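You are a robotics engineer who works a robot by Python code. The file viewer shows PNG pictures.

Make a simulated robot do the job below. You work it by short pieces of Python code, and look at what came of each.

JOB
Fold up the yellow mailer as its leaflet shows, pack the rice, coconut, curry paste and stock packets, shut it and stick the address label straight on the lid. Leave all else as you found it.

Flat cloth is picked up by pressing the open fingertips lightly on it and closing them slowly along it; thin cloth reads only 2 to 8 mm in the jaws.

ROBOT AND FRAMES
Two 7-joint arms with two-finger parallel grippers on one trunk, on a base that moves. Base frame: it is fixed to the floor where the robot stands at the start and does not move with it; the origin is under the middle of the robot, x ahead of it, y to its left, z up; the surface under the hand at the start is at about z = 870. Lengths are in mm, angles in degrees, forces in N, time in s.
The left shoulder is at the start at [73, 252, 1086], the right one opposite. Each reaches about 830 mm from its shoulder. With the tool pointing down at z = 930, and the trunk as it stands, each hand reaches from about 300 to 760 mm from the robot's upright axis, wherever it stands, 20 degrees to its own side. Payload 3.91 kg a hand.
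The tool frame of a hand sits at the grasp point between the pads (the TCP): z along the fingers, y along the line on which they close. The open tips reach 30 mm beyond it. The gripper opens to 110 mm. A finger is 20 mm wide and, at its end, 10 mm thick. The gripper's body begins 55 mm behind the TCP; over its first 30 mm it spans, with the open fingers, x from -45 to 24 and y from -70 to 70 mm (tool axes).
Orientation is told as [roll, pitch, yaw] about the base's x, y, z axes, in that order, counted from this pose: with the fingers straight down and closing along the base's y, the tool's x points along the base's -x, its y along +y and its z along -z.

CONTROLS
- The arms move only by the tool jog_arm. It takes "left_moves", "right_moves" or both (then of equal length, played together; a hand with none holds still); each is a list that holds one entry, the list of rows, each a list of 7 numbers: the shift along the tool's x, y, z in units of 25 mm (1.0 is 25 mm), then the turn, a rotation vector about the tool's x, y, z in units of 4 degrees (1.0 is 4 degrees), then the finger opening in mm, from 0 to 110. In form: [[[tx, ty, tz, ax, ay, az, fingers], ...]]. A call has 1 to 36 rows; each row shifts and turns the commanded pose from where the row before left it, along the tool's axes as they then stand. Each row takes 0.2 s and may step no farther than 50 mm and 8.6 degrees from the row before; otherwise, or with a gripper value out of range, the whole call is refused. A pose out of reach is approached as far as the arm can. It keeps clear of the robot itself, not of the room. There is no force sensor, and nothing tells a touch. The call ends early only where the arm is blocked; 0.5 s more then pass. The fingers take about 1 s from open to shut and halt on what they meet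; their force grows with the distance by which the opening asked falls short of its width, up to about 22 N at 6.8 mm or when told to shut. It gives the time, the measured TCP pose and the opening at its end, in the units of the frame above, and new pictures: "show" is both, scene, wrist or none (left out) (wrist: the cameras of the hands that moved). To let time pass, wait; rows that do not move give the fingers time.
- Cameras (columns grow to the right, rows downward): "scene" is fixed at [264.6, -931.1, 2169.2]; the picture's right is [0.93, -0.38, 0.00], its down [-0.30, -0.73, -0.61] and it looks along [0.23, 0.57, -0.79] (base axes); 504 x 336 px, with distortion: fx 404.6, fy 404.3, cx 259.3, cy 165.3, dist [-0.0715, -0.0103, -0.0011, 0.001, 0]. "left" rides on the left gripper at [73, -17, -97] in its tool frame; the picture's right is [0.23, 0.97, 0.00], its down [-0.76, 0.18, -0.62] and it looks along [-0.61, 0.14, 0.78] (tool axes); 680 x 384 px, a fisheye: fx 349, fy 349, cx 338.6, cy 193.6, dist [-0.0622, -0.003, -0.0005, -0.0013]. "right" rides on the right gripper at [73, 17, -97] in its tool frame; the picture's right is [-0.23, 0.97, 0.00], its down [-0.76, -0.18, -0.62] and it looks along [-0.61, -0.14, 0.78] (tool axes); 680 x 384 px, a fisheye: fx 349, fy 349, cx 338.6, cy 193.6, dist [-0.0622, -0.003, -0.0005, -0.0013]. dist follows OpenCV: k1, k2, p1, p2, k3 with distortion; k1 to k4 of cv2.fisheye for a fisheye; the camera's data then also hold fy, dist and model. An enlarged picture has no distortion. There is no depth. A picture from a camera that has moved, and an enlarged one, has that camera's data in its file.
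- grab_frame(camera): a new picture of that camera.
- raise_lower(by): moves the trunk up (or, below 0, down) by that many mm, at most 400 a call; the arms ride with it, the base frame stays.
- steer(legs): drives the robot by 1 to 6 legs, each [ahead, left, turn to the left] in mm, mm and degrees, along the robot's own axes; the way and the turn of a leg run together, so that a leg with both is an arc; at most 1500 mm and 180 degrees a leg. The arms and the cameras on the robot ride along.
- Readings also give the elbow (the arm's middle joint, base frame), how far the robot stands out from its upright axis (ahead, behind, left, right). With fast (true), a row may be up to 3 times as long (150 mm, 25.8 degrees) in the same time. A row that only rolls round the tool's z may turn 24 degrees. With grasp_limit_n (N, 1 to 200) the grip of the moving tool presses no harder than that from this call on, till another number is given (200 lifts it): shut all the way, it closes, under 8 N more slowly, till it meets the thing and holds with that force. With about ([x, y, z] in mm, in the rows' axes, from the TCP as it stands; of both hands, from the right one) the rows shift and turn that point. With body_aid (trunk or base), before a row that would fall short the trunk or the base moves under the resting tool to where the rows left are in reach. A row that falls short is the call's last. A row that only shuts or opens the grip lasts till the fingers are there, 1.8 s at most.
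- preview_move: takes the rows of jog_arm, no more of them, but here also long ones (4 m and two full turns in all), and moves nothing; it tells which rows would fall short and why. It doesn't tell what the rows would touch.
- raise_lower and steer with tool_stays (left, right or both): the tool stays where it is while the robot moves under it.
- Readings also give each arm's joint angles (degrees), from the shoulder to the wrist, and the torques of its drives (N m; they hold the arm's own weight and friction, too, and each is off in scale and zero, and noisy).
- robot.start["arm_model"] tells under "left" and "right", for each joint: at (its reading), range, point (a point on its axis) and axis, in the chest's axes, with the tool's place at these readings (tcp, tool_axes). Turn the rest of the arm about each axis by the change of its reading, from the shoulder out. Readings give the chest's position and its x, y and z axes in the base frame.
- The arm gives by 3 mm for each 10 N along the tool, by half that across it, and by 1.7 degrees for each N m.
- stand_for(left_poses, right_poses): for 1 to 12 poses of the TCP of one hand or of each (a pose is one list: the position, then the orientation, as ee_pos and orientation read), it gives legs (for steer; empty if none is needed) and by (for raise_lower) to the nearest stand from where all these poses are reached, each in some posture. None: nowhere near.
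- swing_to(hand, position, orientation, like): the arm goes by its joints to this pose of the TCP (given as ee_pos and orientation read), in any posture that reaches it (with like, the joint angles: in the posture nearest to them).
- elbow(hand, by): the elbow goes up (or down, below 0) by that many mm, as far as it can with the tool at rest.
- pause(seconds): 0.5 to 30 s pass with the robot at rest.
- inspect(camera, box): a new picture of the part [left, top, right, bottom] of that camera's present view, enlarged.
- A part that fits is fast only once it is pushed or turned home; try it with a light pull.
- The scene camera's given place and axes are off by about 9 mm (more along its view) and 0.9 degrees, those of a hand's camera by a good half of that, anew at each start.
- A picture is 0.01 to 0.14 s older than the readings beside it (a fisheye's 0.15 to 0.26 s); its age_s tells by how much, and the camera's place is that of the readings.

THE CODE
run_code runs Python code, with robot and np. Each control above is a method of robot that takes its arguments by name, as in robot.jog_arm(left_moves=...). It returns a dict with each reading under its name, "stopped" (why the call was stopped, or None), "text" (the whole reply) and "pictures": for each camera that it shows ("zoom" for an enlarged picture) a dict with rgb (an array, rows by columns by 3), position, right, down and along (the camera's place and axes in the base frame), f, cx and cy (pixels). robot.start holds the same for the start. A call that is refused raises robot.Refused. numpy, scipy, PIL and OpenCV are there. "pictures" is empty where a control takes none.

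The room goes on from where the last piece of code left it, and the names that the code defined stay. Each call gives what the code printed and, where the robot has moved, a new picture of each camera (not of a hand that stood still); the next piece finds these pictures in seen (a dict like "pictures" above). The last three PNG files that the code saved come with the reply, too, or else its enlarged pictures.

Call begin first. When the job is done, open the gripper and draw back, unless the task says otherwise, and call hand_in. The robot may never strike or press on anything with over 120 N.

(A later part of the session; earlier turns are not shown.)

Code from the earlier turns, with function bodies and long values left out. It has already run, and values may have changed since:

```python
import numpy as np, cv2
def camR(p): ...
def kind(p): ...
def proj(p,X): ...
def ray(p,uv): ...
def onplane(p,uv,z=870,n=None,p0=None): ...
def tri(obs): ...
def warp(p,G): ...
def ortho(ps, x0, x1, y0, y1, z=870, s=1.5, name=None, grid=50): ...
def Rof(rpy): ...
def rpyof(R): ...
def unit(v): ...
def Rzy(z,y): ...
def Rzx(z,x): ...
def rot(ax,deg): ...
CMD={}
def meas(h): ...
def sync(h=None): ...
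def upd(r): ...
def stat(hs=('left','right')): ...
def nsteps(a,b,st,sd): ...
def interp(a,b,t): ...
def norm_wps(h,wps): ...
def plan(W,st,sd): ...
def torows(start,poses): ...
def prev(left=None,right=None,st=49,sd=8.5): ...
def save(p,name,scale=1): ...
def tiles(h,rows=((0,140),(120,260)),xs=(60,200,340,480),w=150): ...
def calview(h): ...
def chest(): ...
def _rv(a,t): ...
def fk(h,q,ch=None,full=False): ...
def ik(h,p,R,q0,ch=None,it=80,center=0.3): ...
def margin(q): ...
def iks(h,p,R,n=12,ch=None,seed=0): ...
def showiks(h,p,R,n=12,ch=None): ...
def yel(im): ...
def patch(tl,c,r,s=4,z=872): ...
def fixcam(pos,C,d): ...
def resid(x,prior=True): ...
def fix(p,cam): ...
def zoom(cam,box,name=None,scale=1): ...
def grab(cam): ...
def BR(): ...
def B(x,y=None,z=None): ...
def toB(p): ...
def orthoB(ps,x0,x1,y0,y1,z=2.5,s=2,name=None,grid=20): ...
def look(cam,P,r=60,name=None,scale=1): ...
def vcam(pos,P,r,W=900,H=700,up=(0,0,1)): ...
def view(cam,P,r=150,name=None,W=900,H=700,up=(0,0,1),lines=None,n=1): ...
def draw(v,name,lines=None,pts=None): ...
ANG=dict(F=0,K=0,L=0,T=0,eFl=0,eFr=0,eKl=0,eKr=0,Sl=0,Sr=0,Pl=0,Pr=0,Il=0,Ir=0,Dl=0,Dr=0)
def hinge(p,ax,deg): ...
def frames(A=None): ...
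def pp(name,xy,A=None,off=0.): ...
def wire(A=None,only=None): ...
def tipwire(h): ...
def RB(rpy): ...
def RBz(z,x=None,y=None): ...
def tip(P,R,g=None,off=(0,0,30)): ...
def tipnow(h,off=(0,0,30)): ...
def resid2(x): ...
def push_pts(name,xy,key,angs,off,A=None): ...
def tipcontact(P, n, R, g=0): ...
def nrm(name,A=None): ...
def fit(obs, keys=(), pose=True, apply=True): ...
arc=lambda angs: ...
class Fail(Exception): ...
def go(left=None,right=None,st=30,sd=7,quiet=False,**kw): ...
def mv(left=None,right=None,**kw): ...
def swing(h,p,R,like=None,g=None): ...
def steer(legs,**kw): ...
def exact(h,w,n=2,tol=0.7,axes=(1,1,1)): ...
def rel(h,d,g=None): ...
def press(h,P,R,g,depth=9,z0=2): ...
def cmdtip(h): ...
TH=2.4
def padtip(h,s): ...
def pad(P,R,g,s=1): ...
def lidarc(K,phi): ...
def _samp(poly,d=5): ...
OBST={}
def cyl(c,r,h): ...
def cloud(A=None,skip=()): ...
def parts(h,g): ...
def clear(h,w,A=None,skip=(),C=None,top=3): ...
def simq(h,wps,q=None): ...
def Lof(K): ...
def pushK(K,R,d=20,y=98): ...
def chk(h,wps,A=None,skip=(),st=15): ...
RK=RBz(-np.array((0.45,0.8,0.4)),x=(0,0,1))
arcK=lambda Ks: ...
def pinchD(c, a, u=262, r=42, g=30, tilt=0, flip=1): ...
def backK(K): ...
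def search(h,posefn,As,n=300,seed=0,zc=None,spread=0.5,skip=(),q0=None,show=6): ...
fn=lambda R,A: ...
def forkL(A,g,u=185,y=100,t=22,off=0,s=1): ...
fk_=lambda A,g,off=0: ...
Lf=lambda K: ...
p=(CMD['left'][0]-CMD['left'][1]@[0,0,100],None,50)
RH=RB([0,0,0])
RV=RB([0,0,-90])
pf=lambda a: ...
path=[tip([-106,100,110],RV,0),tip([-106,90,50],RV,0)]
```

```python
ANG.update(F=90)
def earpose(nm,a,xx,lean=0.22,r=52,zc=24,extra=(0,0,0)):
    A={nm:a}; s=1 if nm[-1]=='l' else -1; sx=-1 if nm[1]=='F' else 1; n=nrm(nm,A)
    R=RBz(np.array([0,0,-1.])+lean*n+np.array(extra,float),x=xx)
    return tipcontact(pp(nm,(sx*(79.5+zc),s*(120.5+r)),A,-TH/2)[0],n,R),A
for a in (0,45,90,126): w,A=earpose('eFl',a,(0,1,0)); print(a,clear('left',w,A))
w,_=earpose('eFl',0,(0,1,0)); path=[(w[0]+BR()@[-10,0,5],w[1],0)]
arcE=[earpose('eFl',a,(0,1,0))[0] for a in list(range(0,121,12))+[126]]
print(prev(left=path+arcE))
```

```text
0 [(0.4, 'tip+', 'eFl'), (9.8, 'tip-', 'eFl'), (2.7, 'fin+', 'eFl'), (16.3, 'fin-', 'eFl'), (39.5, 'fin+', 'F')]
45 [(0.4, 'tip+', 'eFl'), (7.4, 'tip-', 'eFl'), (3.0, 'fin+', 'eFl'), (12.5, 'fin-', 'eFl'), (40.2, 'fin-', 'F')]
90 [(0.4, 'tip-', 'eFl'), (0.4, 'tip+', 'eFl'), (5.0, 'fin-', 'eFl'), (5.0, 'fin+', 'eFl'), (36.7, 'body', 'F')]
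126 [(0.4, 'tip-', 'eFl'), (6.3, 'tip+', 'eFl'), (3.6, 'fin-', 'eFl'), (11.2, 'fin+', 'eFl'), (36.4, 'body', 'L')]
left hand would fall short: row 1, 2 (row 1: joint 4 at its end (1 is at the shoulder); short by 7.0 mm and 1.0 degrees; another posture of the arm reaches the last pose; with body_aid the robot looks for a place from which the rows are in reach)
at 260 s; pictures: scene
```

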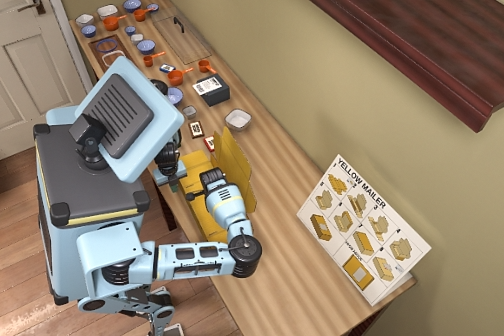

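```python
go(right=[rel('right',[0,0,25]),tip([5,-45,105],RH)],left=[rel('left',[0,0,20]),tip([-106,110,110],RV)],st=15)
steer([[-70,0,0]])
mv(right=[tip([5,-45,100],RH,100)]); press('right',[5,-45],RH,100,9)
w,_=earpose('eFl',0,(0,1,0)); path=[(w[0]+BR()@[-14,0,80],w[1],0),(w[0]+BR()@[-10,0,3],w[1],0)]
if chk('left',path)>3:
    mv(left=path,st=20)
    mv(left=arcE[:6],st=10)
    vl=view('left',B(-50,140,30),90,'a.png',lines=wire({'eFl':60}))
    mv(left=arcE[6:],st=10); upd(robot.pause(seconds=1.5))
    vl=view('left',B(-50,110,30),90,'b.png',lines=wire({'eFl':126}))
    mv(left=[earpose('eFl',a,(0,1,0))[0] for a in (114,102,90,78,66)],st=10)
    vl=view('left',B(-50,120,30),90,'c.png',lines=wire({'eFl':90}))
```

```text
left [ 299.8  -14.  1010.7] [0.0, 0.1, -85.7] g 0.0 err [-0.9 -0.4  0. ] 0.1 J [103, 34, -82, 141, 90, -97, 16] elb [334, 288, 1162]
right [ 422.1 -161.4 1004. ] [-0.1, -0.1, 4.1] g 100.1 err [-0.7 -1.4 -1.7] 0.2 J [106, 22, -85, 114, 87, -95, 92] elb [420, -466, 1170]
base [-40.2, -154.6, 4.3] chest [-10.7, -151.9, 1200.6] tips [-175.57  108.7   109.3 ] [-64.97 -47.02 103.4 ]
right [ 422.  -159.9 1000.4] [0.0, 0.2, 4.2] g 100.1 err [-0.8  0.1 -0.3] 0.2 J [105, 20, -85, 98, 86, -94, 79] elb [352, -461, 1170]
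right press tip [  1.95 -45.77   1.8 ] [9.33, -0.6, 2.18, 1.1, -0.46, 1.24, 0.0]
chk left 13 [(10.0, 'tip+', 'eFl', 12), (12.6, 'fin+', 'eFl', 12), (19.8, 'tip-', 'eFl', 12), (26.2, 'fin-', 'eFl', 12), (41.6, 'fin+', 'F', 12), (45.3, 'body', 'eFl', 12)]
left [295.5  48.1 928. ] [12.7, 0.0, -85.8] g 0.0 err [ 0.3 -0.6  1.9] 0.3 J [93, 49, -90, 138, 60, -90, 0] elb [201, 347, 1123]
left [355.   44.  922.6] [6.6, -10.7, -87.0] g 0.0 err [0.3 0.5 0.3] 0.2 J [94, 50, -87, 124, 72, -76, -17] elb [194, 357, 1126]
left [382.1 -10.4 922.4] [-7.3, -9.7, -84.7] g 0.0 err [-1.5  1.1  0.2] 0.3 J [95, 36, -85, 106, 87, -82, -20] elb [253, 295, 1118]
left [356.2  40.7 921.4] [5.5, -11.3, -86.6] g 0.0 err [-2.   1.5 -1. ] 0.4 J [93, 49, -86, 123, 74, -76, -17] elb [200, 351, 1128]
at 281 s; pictures: scene, left, a.png, b.png, c.png
```

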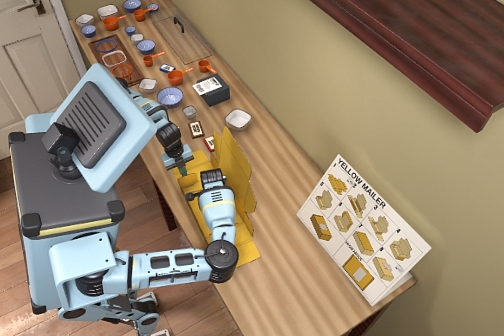

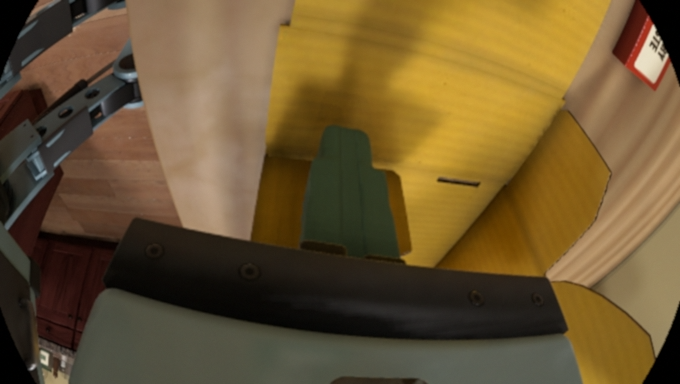

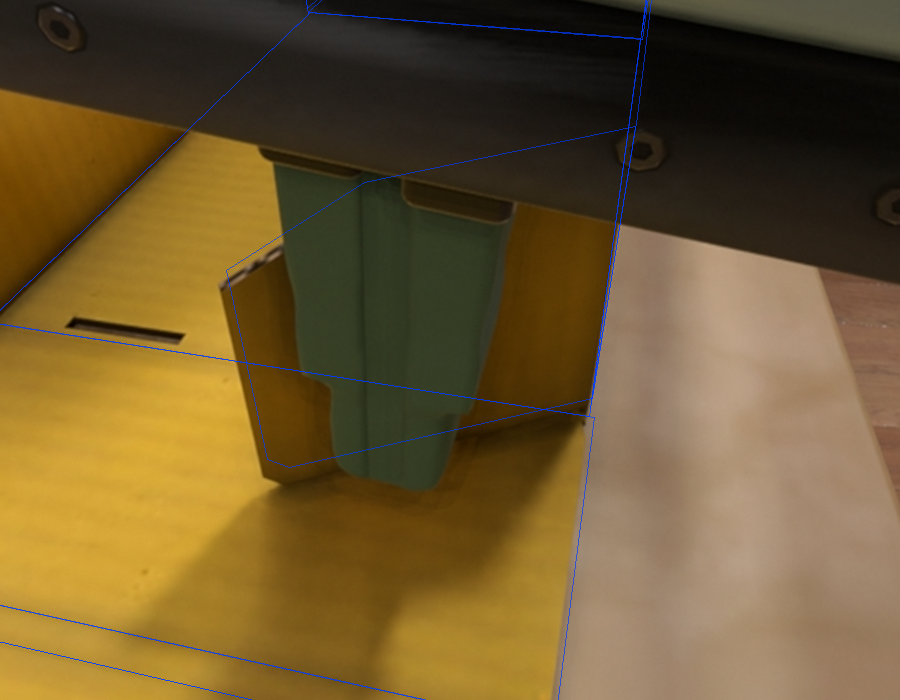

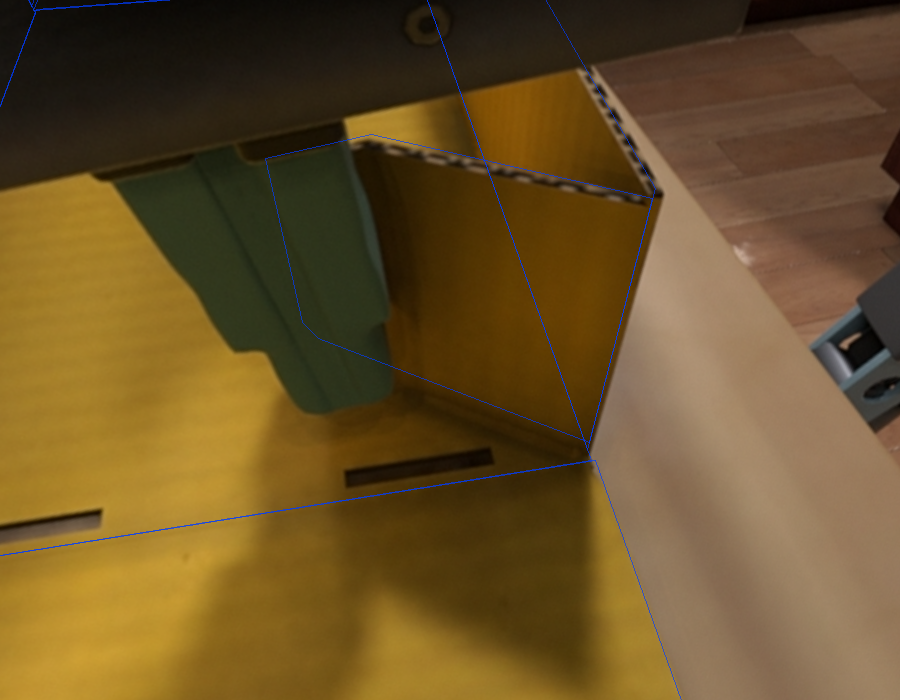

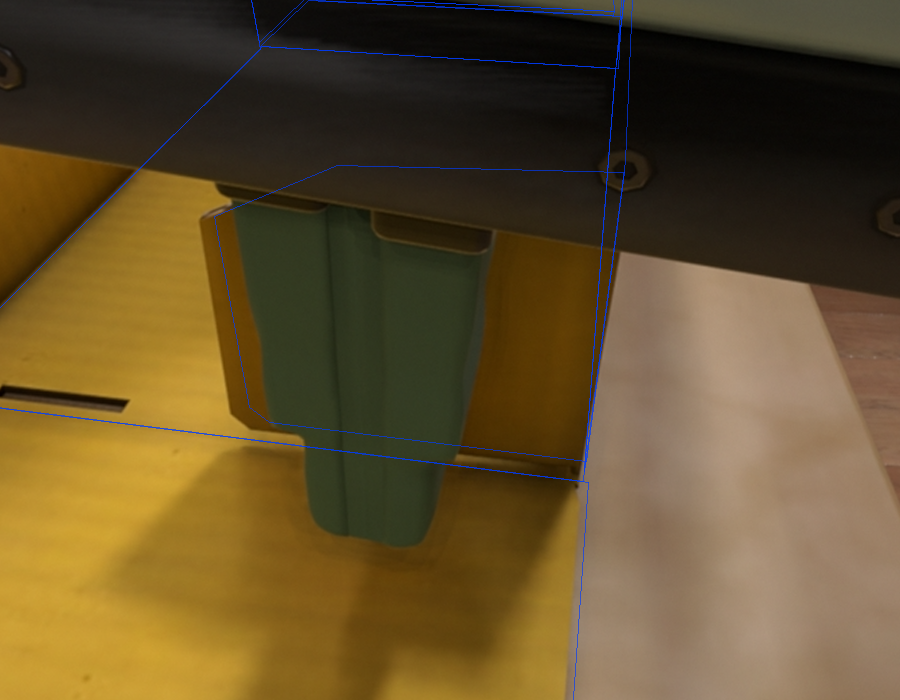

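```python
ANG.update(eFl=92)
def earB(nm,a,R,r=52,zc=28):
    A={nm:a}; s=1 if nm[-1]=='l' else -1
    return tipcontact(pp(nm,(79.5+zc,s*(120.5+r)),A,-TH/2)[0],nrm(nm,A),R),A
def REb(a,s=1): return RBz(-np.array((0.22-0.3*min(a,90)/90,s*0.78,0.6)),x=(0,0,1))
for a in (0,30,60,90,126): w,A=earB('eKl',a,REb(a)); print(a,clear('left',w,A))
w,_=earB('eKl',0,REb(0)); showiks('left',w[0],w[1],n=6)
path=[rel('left',[0,30,40]),tip([-20,220,130],RK,0),tip([100,225,110],w[1],0),(w[0]+BR()@[12,35,26],w[1],0),(w[0]+BR()@[9,0,0],w[1],0)]
arcE=[earB('eKl',a,REb(a))[0] for a in list(range(0,121,12))+[126]]
chk('left',path); print(prev(left=path+arcE))
```

```text
0 [(0.5, 'tip+', 'eKl'), (9.6, 'tip-', 'eKl'), (1.6, 'fin+', 'eKl'), (14.9, 'fin-', 'eKl'), (15.9, 'block', 'curry')]
30 [(1.0, 'tip+', 'eKl'), (8.2, 'tip-', 'eKl'), (10.5, 'fin+', 'eKl'), (18.0, 'block', 'curry'), (20.0, 'cam', 'Dl')]
60 [(1.2, 'tip+', 'eKl'), (5.1, 'tip-', 'eKl'), (17.6, 'cam', 'Dl'), (17.8, 'fin+', 'eKl'), (24.6, 'fin-', 'eKl')]
90 [(1.2, 'tip+', 'eKl'), (1.8, 'tip-', 'eKl'), (22.1, 'fin+', 'eKl'), (23.6, 'fin-', 'eKl'), (29.8, 'cam', 'Dl')]
126 [(1.3, 'tip-', 'eKl'), (5.6, 'tip+', 'eKl'), (6.6, 'body', 'Dl'), (15.1, 'fin+', 'eFl'), (18.5, 'fin-', 'eKl')]
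   [ 91  38 -85  59 -45  77 -98] m 38 elb [ 238.  301. 1103.] wr [ 530.  239. 1023.]
   [ 83  36 -68  59 -57  82 -93] m 33 elb [ 230.  294. 1073.] wr [ 530.  239. 1023.]
   [ 79  35 -59  59 116 -86  88] m 29 elb [ 227.  287. 1057.] wr [ 530.  239. 1023.]
chk left 47 [(9.0, 'tip+', 'eKl', 46), (10.3, 'fin+', 'eKl', 46), (13.6, 'tip+', 'table', 46), (15.9, 'block', 'curry', 46), (19.2, 'tip-', 'eKl', 45), (23.8, 'fin-', 'eKl', 46)]
every row is in reach
at 281 s; pictures: scene
```

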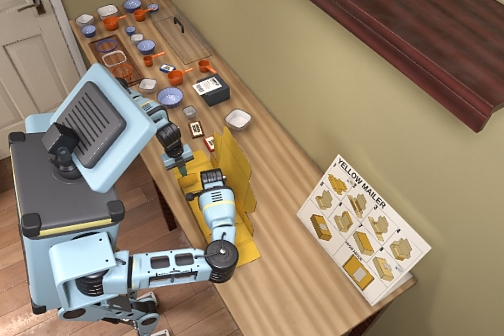

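```python
eb=lambda a,s=1: earB('eKl' if s>0 else 'eKr',a,REb(a,s),zc=36-8*min(a,90)/90)[0]
w=eb(0)
path=[rel('left',[0,30,40]),tip([-20,220,130],RK,0),tip([100,225,110],w[1],0),(w[0]+BR()@[12,35,26],w[1],0),(w[0]+BR()@[9,0,0],w[1],0)]
mv(left=path,st=22)
vl=view('left',B(80,160,35),90,'a.png',lines=wire()+tipwire('left'))
mv(left=[eb(a) for a in list(range(0,121,12))+[126]],st=10); upd(robot.pause(seconds=1.5))
vl=view('left',B(40,100,30),100,'b.png',lines=wire({'eKl':126}))
mv(left=[eb(a) for a in (114,102,90,78,66)],st=10)
vl=view('left',B(0,120,30),120,'c.png',lines=wire({'eKl':90}))
```

```text
left [507.   91.1 920. ] [-0.6, 53.4, 77.8] g 0.0 err [-1.9  0.8  1.8] 0.4 J [94, 37, -90, 57, 139, -77, 80] elb [245, 296, 1116]
left [429.    6.7 913.5] [-0.3, 52.4, 99.8] g 0.0 err [-1.9  1.   1.1] 0.3 J [97, 50, -101, 102, 125, -32, 117] elb [195, 357, 1135]
left [443.4  61.4 914.5] [-0.2, 52.1, 94.1] g 0.0 err [-2.4  1.5 -0.3] 0.4 J [93, 52, -94, 92, 132, -47, 102] elb [181, 362, 1127]
at 298 s; pictures: scene, left, a.png, b.png, c.png
```

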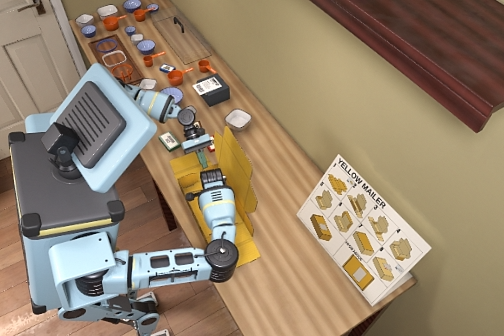

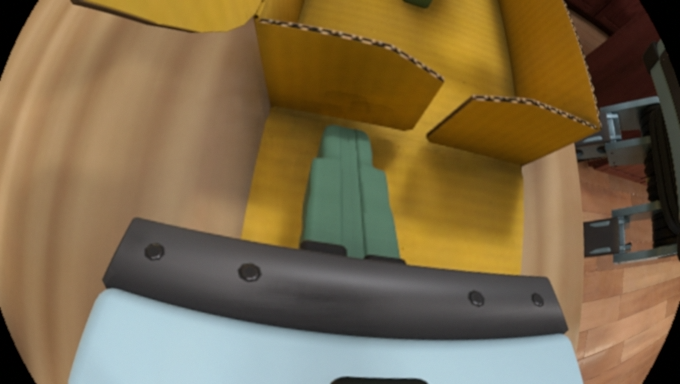

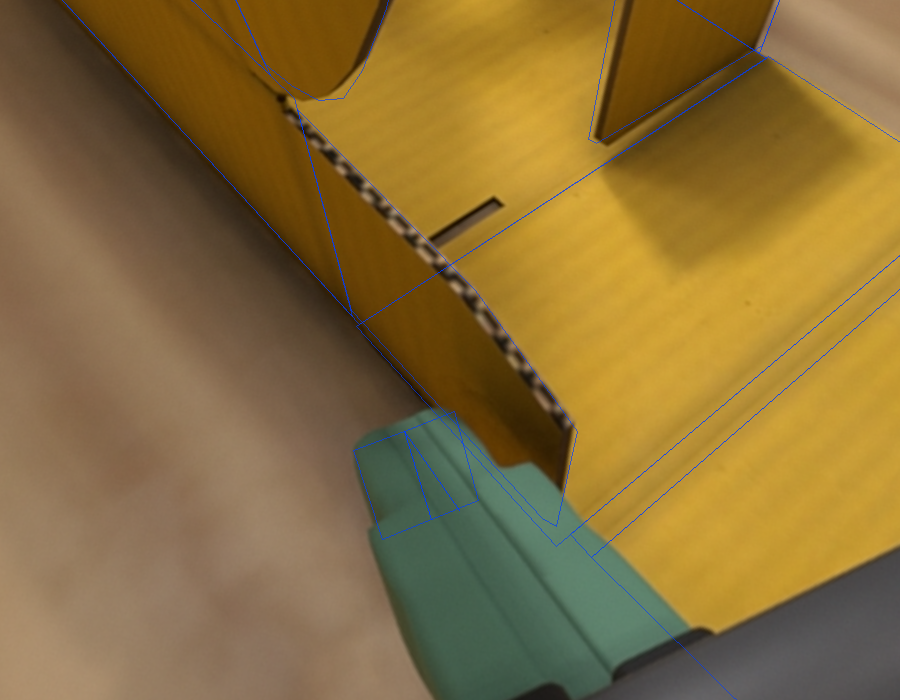

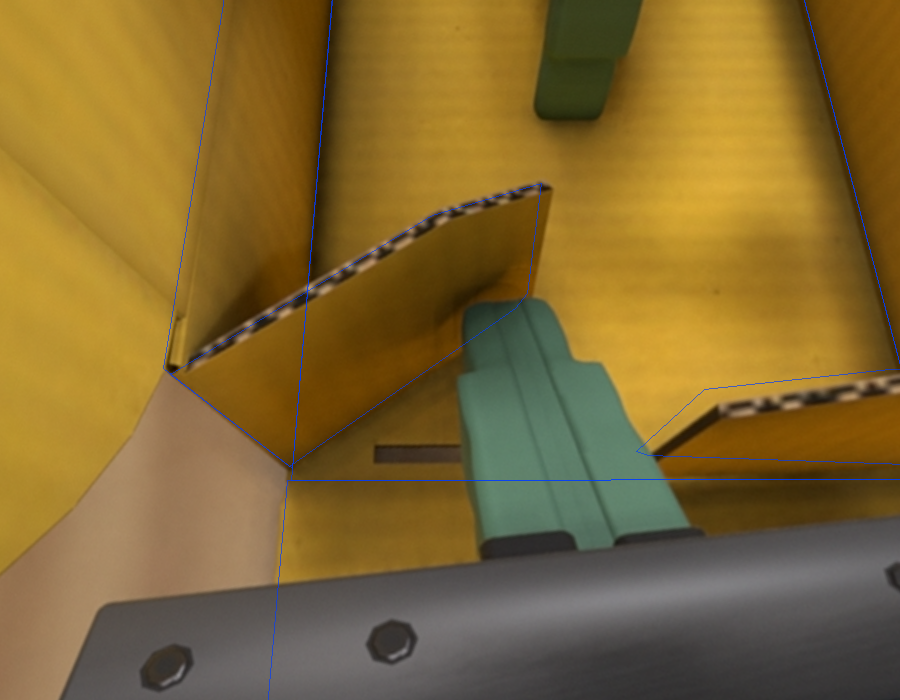

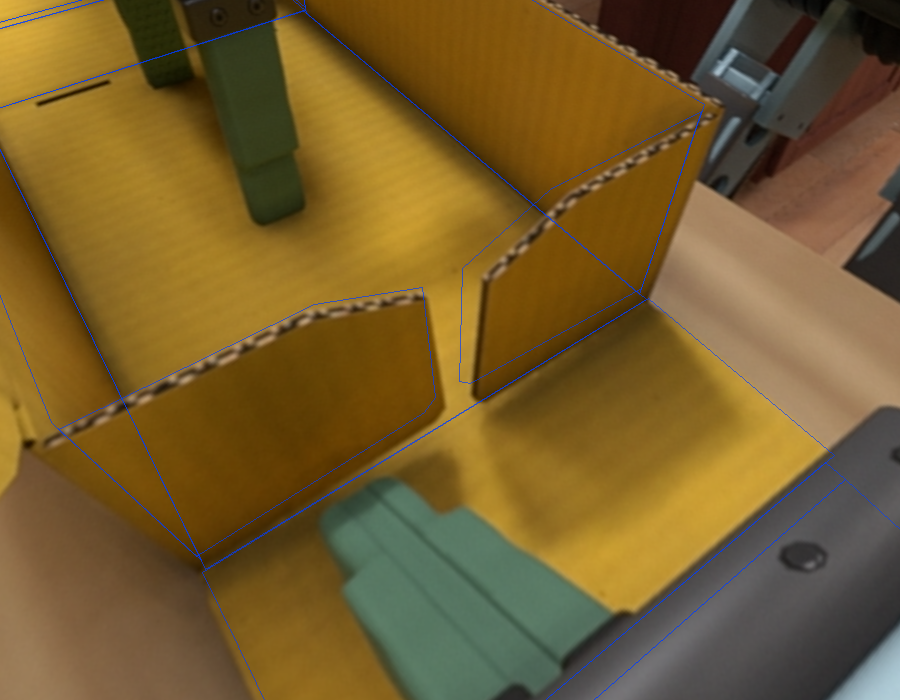

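```python
ANG.update(eKl=89,eFl=89,F=88.5)
Rm=RBz(-np.array((0.0,0.78,0.6)),x=(0,0,1))
ef=lambda a,s=1: tipcontact(pp('eFl' if s>0 else 'eFr',(-79.5-28,s*172.5),{'eFl':a,'eFr':a},-TH/2)[0],nrm('eFl' if s>0 else 'eFr',{'eFl':a,'eFr':a}),RBz(-np.array((0.05,s*0.78,0.6)),x=(0,0,1)))
print(clear('left',ef(129),{'eFl':129}),clear('left',eb(129),{'eKl':129}))
mv(left=[eb(a) for a in (80,92,104,116,124,129)],st=10); upd(robot.pause(seconds=1))
mv(left=[eb(a) for a in (116,104,92,80,66)]+[ef(70)],st=12)
mv(left=[ef(a) for a in (80,92,104,116,124,128)],st=10); upd(robot.pause(seconds=1))
mv(left=[ef(a) for a in (116,104,92,80,66)]+[tip([0,175,70],Rm)],st=12)
vl=view('left',B(0,120,30),120,'c.png',lines=wire({'eKl':92,'eFl':92}))
```

```text
[(0.1, 'tip+', 'eFl'), (6.2, 'tip-', 'eFl'), (16.7, 'fin+', 'eFl'), (18.2, 'fin-', 'eKl'), (24.8, 'fin-', 'eFl')] [(1.3, 'tip-', 'eKl'), (6.1, 'tip+', 'eKl'), (4.7, 'body', 'Dl'), (16.9, 'fin+', 'eFl'), (17.7, 'fin-', 'eKl')]
left [432.2   5.2 912.3] [-0.3, 52.4, 99.9] g 0.0 err [-0.5  1.6 -0. ] 0.3 J [97, 50, -100, 101, 125, -33, 117] elb [195, 354, 1134]
left [361.4  51.7 911.3] [-0.6, 52.3, 90.1] g 0.0 err [-0.9  0.7 -0.2] 0.4 J [94, 61, -99, 109, 128, -41, 104] elb [144, 389, 1137]
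left [377.9   0.9 910.9] [-0.6, 52.3, 90.2] g 0.0 err [-1.3  0.1 -0.4] 0.4 J [95, 53, -100, 108, 124, -37, 112] elb [181, 367, 1127]
left [399.3  84.1 961.3] [-0.1, 52.5, 93.7] g 0.0 err [-0.6  1.4  2.3] 0.4 J [98, 63, -95, 105, 132, -48, 106] elb [138, 398, 1153]
at 311 s; pictures: scene, left, c.png
```

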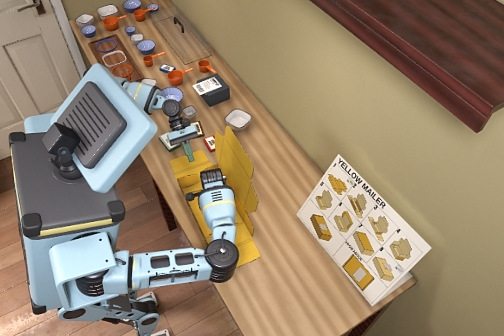

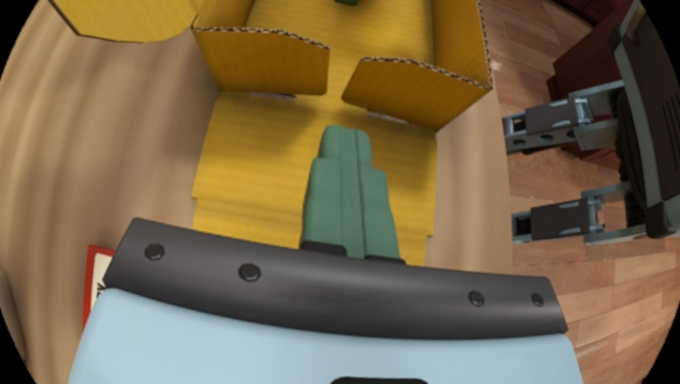

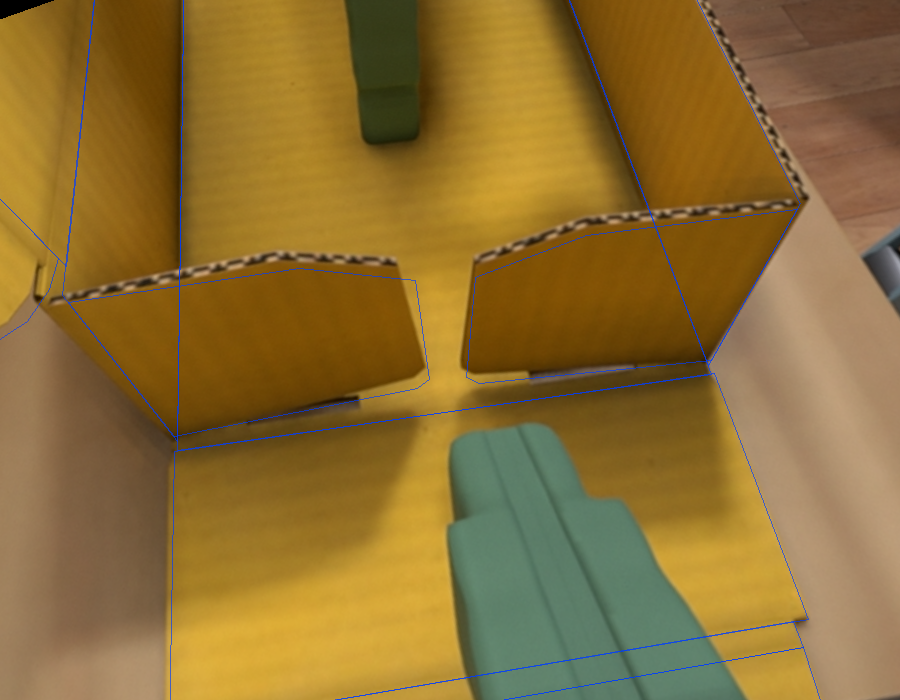

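```python
ANG.update(eKl=93,eFl=94,K=83)
RVr=RB([0,0,90])
path=[rel('right',[0,0,25]),tip([0,-45,110],RH,100),tip([-40,-190,140],RB([0,0,45]),0)]
if chk('right',path[1:])>-20: mv(right=path,st=20)
path=[tip([-10,170,130],RB([0,0,0]),60),tip([-5,45,110],RH,100)]
if chk('left',path)>5: mv(left=path,st=22); press('left',[-5,45],RH,100,9)
vs=view('scene',B(20,0,80),260,'c.png',lines=wire())
vr=view('right',B(10,-120,40),150,'a.png',lines=wire())
vl=view('left',B(0,45,20),140,'b.png',lines=wire(),up=BR()@[1,0,0])
```

```text
chk right 19 [(5.2, 'tip+', 'base', 0), (5.2, 'tip-', 'base', 0), (35.2, 'fin+', 'base', 0), (35.2, 'fin-', 'base', 0), (37.6, 'fin+', 'table', 0), (37.6, 'fin-', 'table', 0)]
right [ 387.8 -308.2 1041.1] [0.1, -0.3, 49.5] g 0.1 err [-0.7 -0.3  0.4] 0.4 J [108, 46, -80, 120, 93, -98, 29] elb [296, -601, 1188]
chk left 26 [(40.4, 'body', 'Dl', 6), (43.9, 'tip+', 'eFl', 25), (45.4, 'tip+', 'eKl', 25), (49.8, 'tip-', 'eKl', 3), (55.0, 'tip-', 'eFl', 3), (65.1, 'block', 'Dl', 10)]
left [ 404.2  -71.  1012.5] [0.0, 0.1, 4.1] g 100.0 err [-2.  -0.   1.8] 0.1 J [118, 21, -99, 102, 96, -83, 79] elb [299, 218, 1238]
left press tip [-6.87 45.58  2.4 ] [9.05, -0.67, 1.91, -1.67, -0.72, 0.62, -0.15]
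at 323 s; pictures: scene, right, left, c.png, a.png, b.png
```

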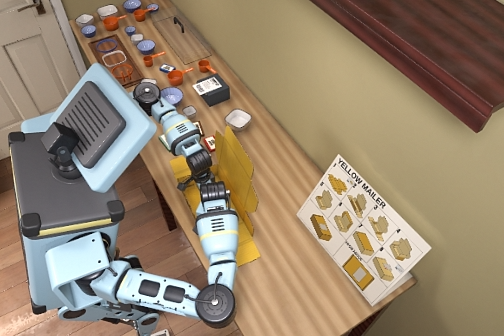

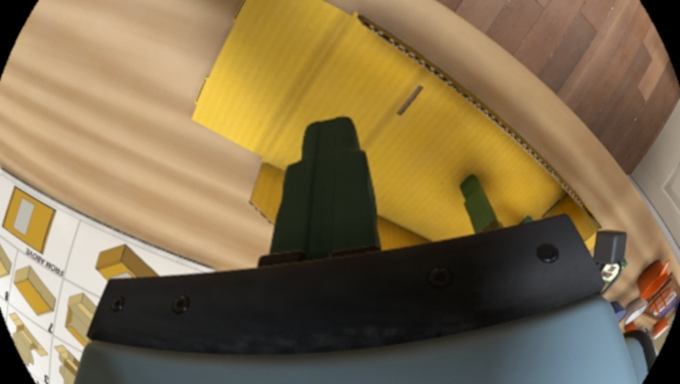

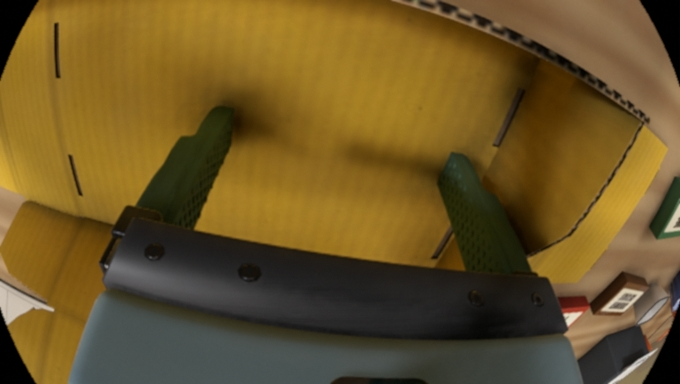

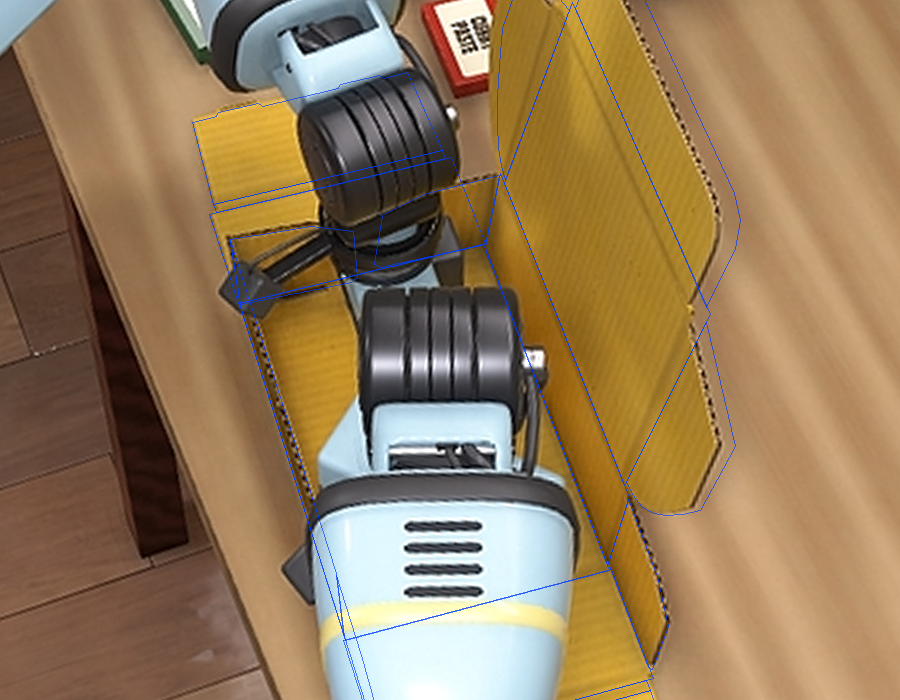

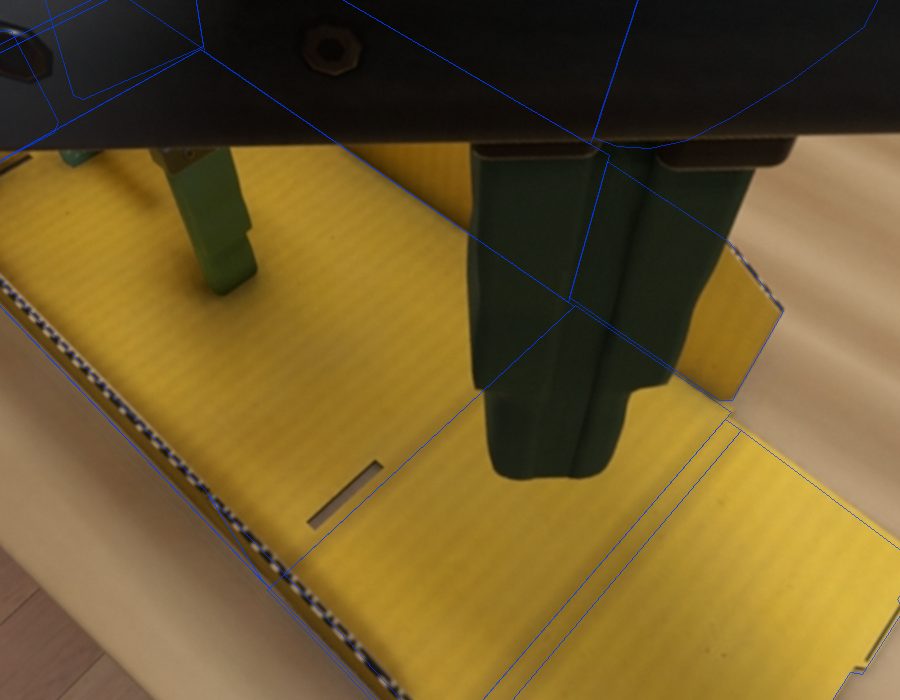

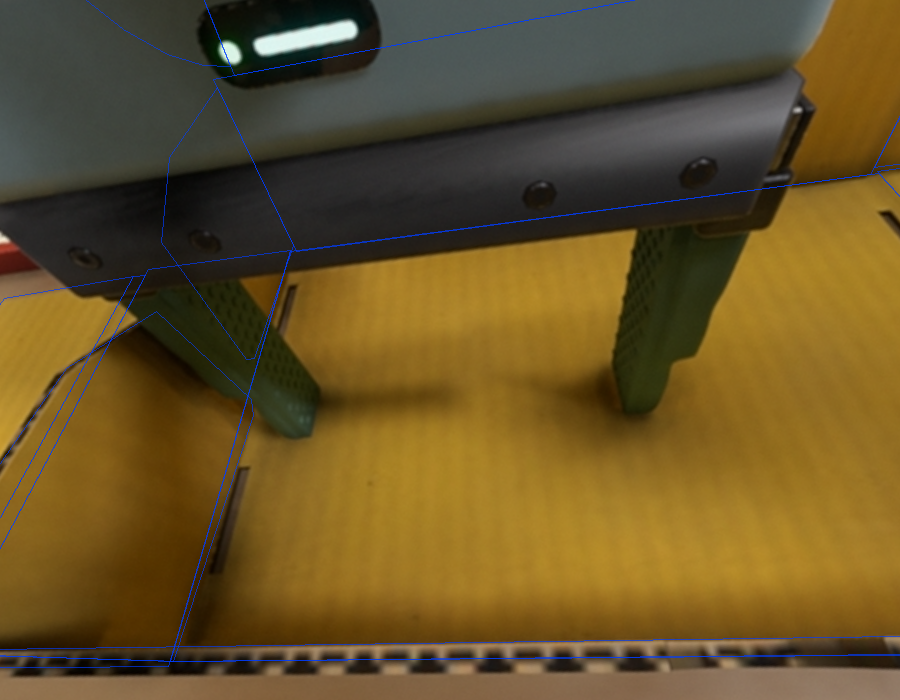

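```python
ANG.update(K=83.5,L=-4,F=88.5)
OBST['leaflet']=np.array([np.array([694,-275,871])+a*np.array([80,-400,0])+b*np.array([110,22,270]) for a in np.linspace(0,1,30) for b in np.linspace(0,1,20)])
er=lambda a: earpose('eFr',a,(0,-1,0))[0]
w=er(0); path=[(w[0]+BR()@[-14,0,90],w[1],0),(w[0]+BR()@[-10,0,3],w[1],0)]
if chk('right',path)>3:
    mv(right=path,st=20)
    mv(right=[er(a) for a in list(range(0,121,12))+[128]],st=10); upd(robot.pause(seconds=2))
    mv(right=[er(a) for a in (116,104,92,80,66)],st=10)
    vr=view('right',B(-40,-120,30),100,'a.png',lines=wire({'eFr':92}))
ANG.update(eFr=92)
w=eb(0,-1); RKr=RBz(-np.array((0.45,-0.8,0.4)),x=(0,0,1))
path=[rel('right',[0,-30,40]),tip([-20,-220,130],RKr,0),tip([100,-225,110],w[1],0),(w[0]+BR()@[12,-35,26],w[1],0),(w[0]+BR()@[9,0,0],w[1],0)]
print(chk('right',path),prev(right=path+[eb(a,-1) for a in range(0,130,16)]))
```

```text
chk right 14 [(9.9, 'tip-', 'eFr', 13), (11.7, 'fin-', 'eFr', 13), (19.9, 'tip+', 'eFr', 13), (25.5, 'fin+', 'eFr', 13), (41.3, 'fin-', 'F', 13), (45.1, 'body', 'eFr', 13)]
right [ 320.1 -296.4  925.1] [-12.6, 0.0, 94.0] g 0.1 err [ 0.2 -1.  -0.9] 0.2 J [96, 47, -94, 138, 60, -88, 2] elb [284, -605, 1132]
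right [ 395.4 -222.9  923.1] [7.5, -9.9, 93.0] g 0.1 err [-2.  -1.5 -0.2] 0.4 J [97, 35, -88, 106, 88, -80, -18] elb [321, -545, 1125]
right [ 379.4 -275.7  922.8] [-5.4, -11.4, 95.4] g 0.1 err [-1.3  1.2 -0.8] 0.2 J [96, 48, -90, 122, 74, -74, -15] elb [285, -611, 1133]
chk right 46 [(8.9, 'tip-', 'eKr', 43), (9.3, 'fin-', 'eKr', 45), (18.4, 'tip+', 'eKr', 43), (22.6, 'fin+', 'eKr', 45), (28.3, 'tip+', 'Sr', 0), (29.2, 'tip-', 'Sr', 0)]
8.9 every row is in reach
at 336 s; pictures: scene, right, a.png
```

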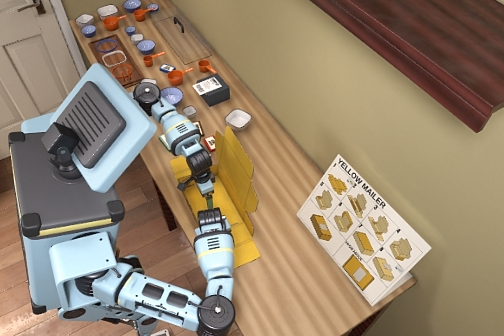

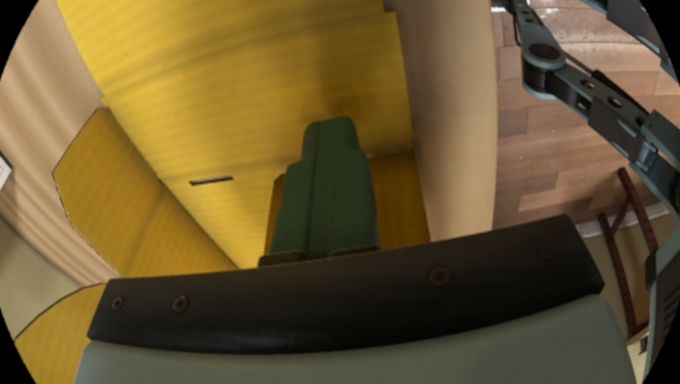

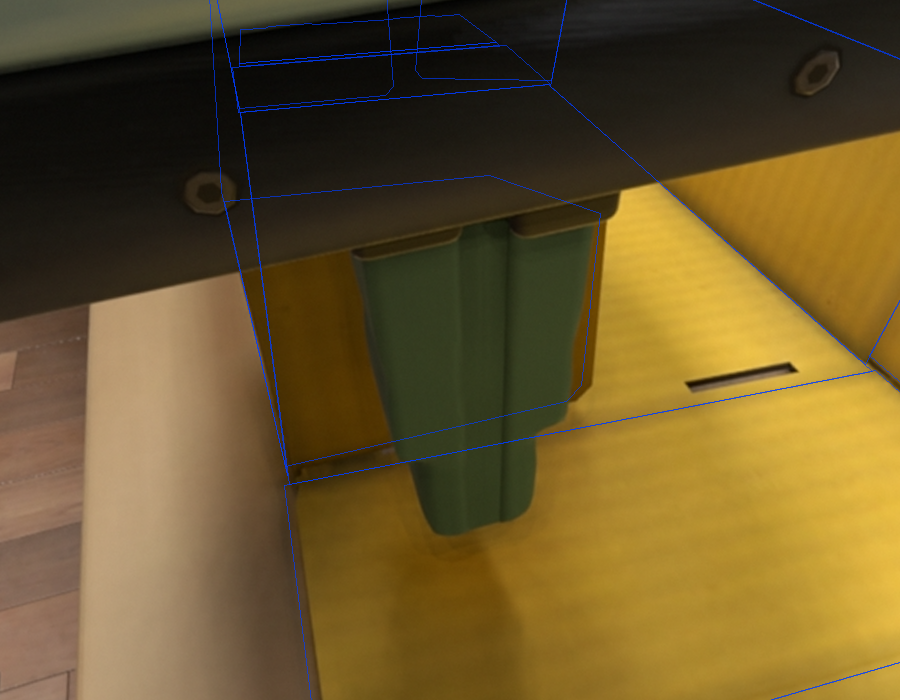

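```python
ebr=lambda a: earB('eKr',a,REb(a,-1),zc=36-16*min(a,90)/90)[0]
print(clear('right',ebr(130),{'eKr':130}))
mv(right=path,st=22)
mv(right=[ebr(a) for a in list(range(0,121,12))+[126,130]],st=10); upd(robot.pause(seconds=2))
Rmr=RBz(-np.array((0.0,-0.78,0.6)),x=(0,0,1))
mv(right=[ebr(a) for a in (118,106,94,82,66)]+[tip([0,-175,70],Rmr)],st=10)
vr=view('right',B(0,-120,30),120,'a.png',lines=wire({'eKr':92}))
vs=view('scene',B(20,0,80),260,'c.png',lines=wire({'eKr':92}))
```

```text
[(0.1, 'tip+', 'eKr'), (6.0, 'tip-', 'eKr'), (7.6, 'body', 'Dr'), (18.2, 'fin+', 'eKr'), (18.7, 'fin-', 'eFr')]
right [ 539.2 -303.6  917.7] [0.4, 53.6, -70.0] g 0.1 err [-1.   1.7  0.1] 0.4 J [95, 36, -92, 57, 141, -75, 80] elb [317, -553, 1120]
right [ 451.3 -227.8  907.6] [-0.3, 52.6, -92.0] g 0.1 err [-0.1  2.   0.9] 0.2 J [99, 48, -105, 100, 128, -29, 116] elb [279, -609, 1136]
right [ 426.9 -313.   961. ] [0.4, 52.9, -85.6] g 0.1 err [-2.2  0.7  2. ] 0.5 J [101, 63, -99, 106, 133, -45, 107] elb [227, -671, 1159]
at 356 s; pictures: scene, right, a.png, c.png
```

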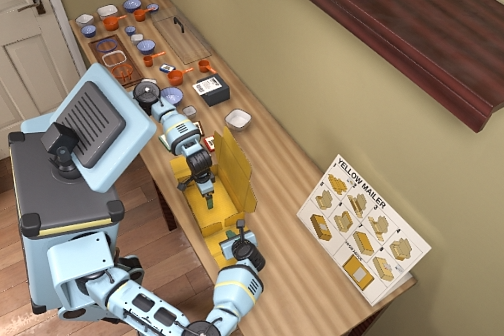

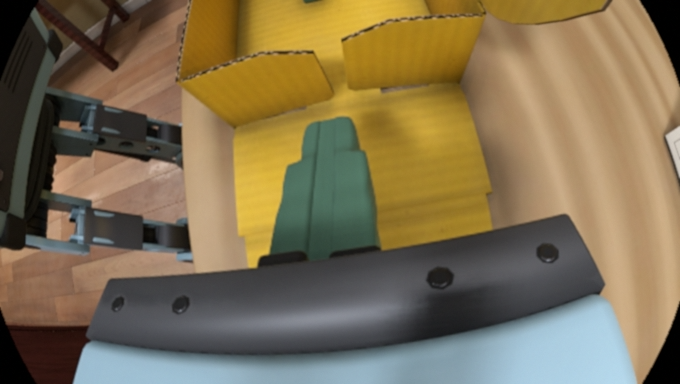

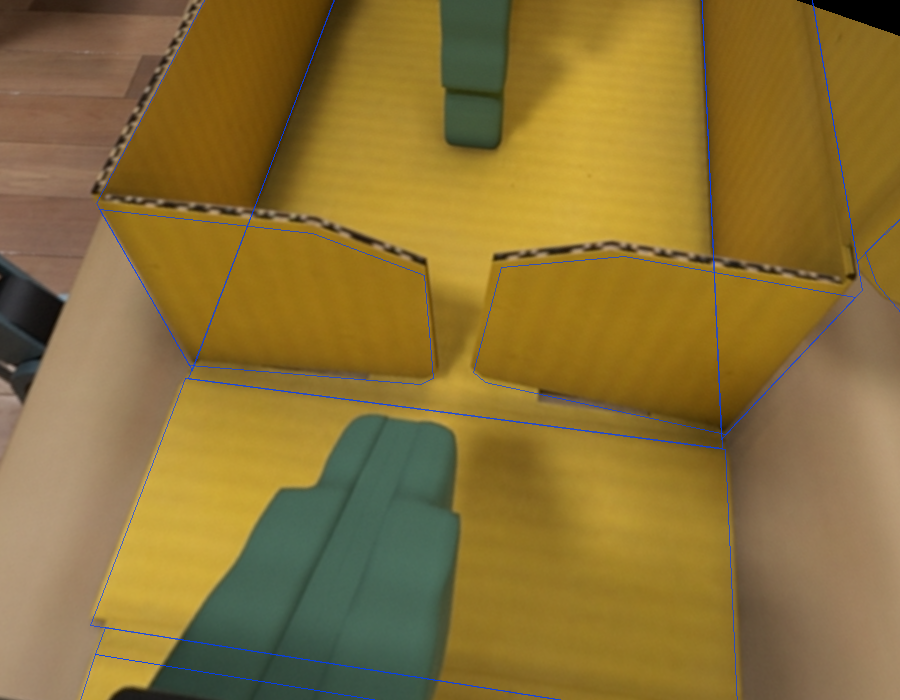

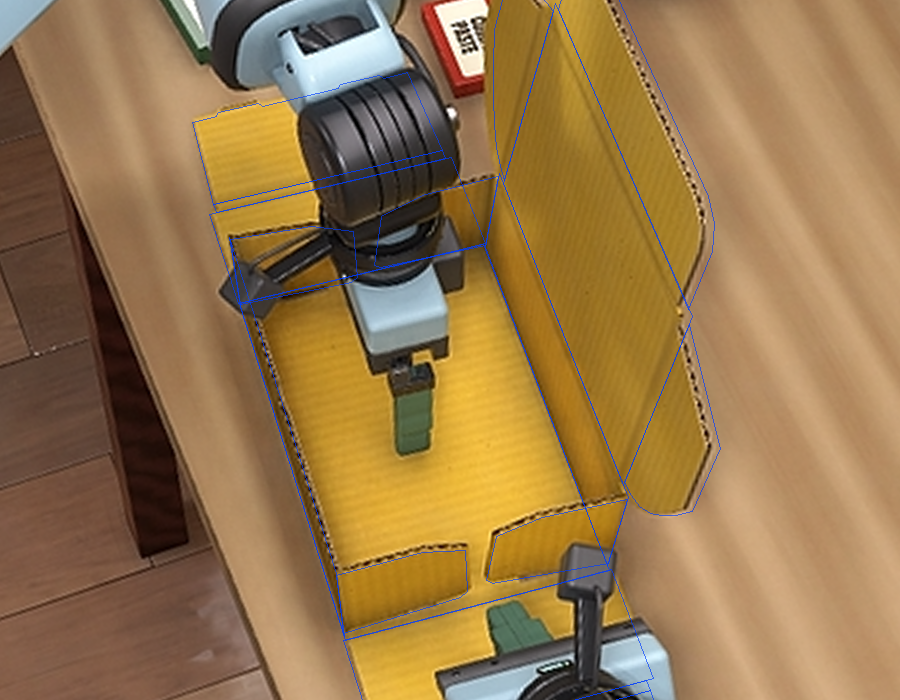

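```python
ANG.update(eKr=92,K=85.5,L=-4.5)
go(left=[rel('left',[0,0,25])],st=10)
path=[tip([-3,45,100],RH,80),tip([-3,55,100],RB([0,0,-90]),80),tip([-3,55,20],RB([0,0,-90]),80)]
if chk('left',path)>2: mv(left=path,st=20); press('left',[-3,55],RB([0,0,-90]),80,10)
def RS(s): return RBz([0,-s*0.05,-1],x=[-1,0,0])
def opad(P,s,g,R=None): return tip(P,RS(s) if R is None else R,g,off=(0,s*g/2,30))
path=[rel('right',[0,-30,50]),opad([0,-281,90],-1,88),opad([0,-281,10],-1,88)]
if chk('right',path)>2: mv(right=path,st=22)
vr=view('right',B(0,-240,0),90,'a.png',lines=wire()+tipwire('right'))
vl=view('left',B(0,-110,30),120,'b.png',lines=wire())
print(padtip('right',-1))
```

```text
left [404.9 -70.7 918.7] [0.1, 0.0, 4.0] g 100.0 err [-1.3  0.3  0. ] 0.2 J [110, 20, -105, 100, 88, -75, 80] elb [302, 211, 1185]
chk left 27 [(7.2, 'fin+', 'eFl', 0), (8.5, 'fin+', 'eKl', 0), (10.8, 'tip+', 'eFl', 0), (12.2, 'tip+', 'eKl', 0), (17.6, 'tip+', 'base', 26), (17.6, 'tip-', 'base', 26)]
left [407.3 -59.3 921.1] [0.2, 0.2, -86.1] g 80.2 err [-0.2  1.6  0.4] 0.4 J [109, 22, -103, 101, 86, -77, -11] elb [299, 220, 1181]
left press tip [-4.44 54.93  2.7 ] [8.8, -1.65, 2.66, -1.13, -0.68, 0.95, -0.06]
chk right 27 [(9.5, 'tip-', 'table', 26), (10.0, 'tip-', 'Ir', 26), (38.5, 'fin-', 'Ir', 26), (39.3, 'fin-', 'table', 26), (42.0, 'fin+', 'Pr', 26), (42.0, 'fin+', 'Sr', 26)]
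right [ 432.5 -353.4  914.7] [3.0, -0.1, 4.1] g 87.7 err [0.5 0.  1.8] 0.2 J [110, 50, -105, 110, 86, -73, 60] elb [281, -623, 1183]
[   0.51 -280.8    11.75]
at 370 s; pictures: scene, right, left, a.png, b.png
```

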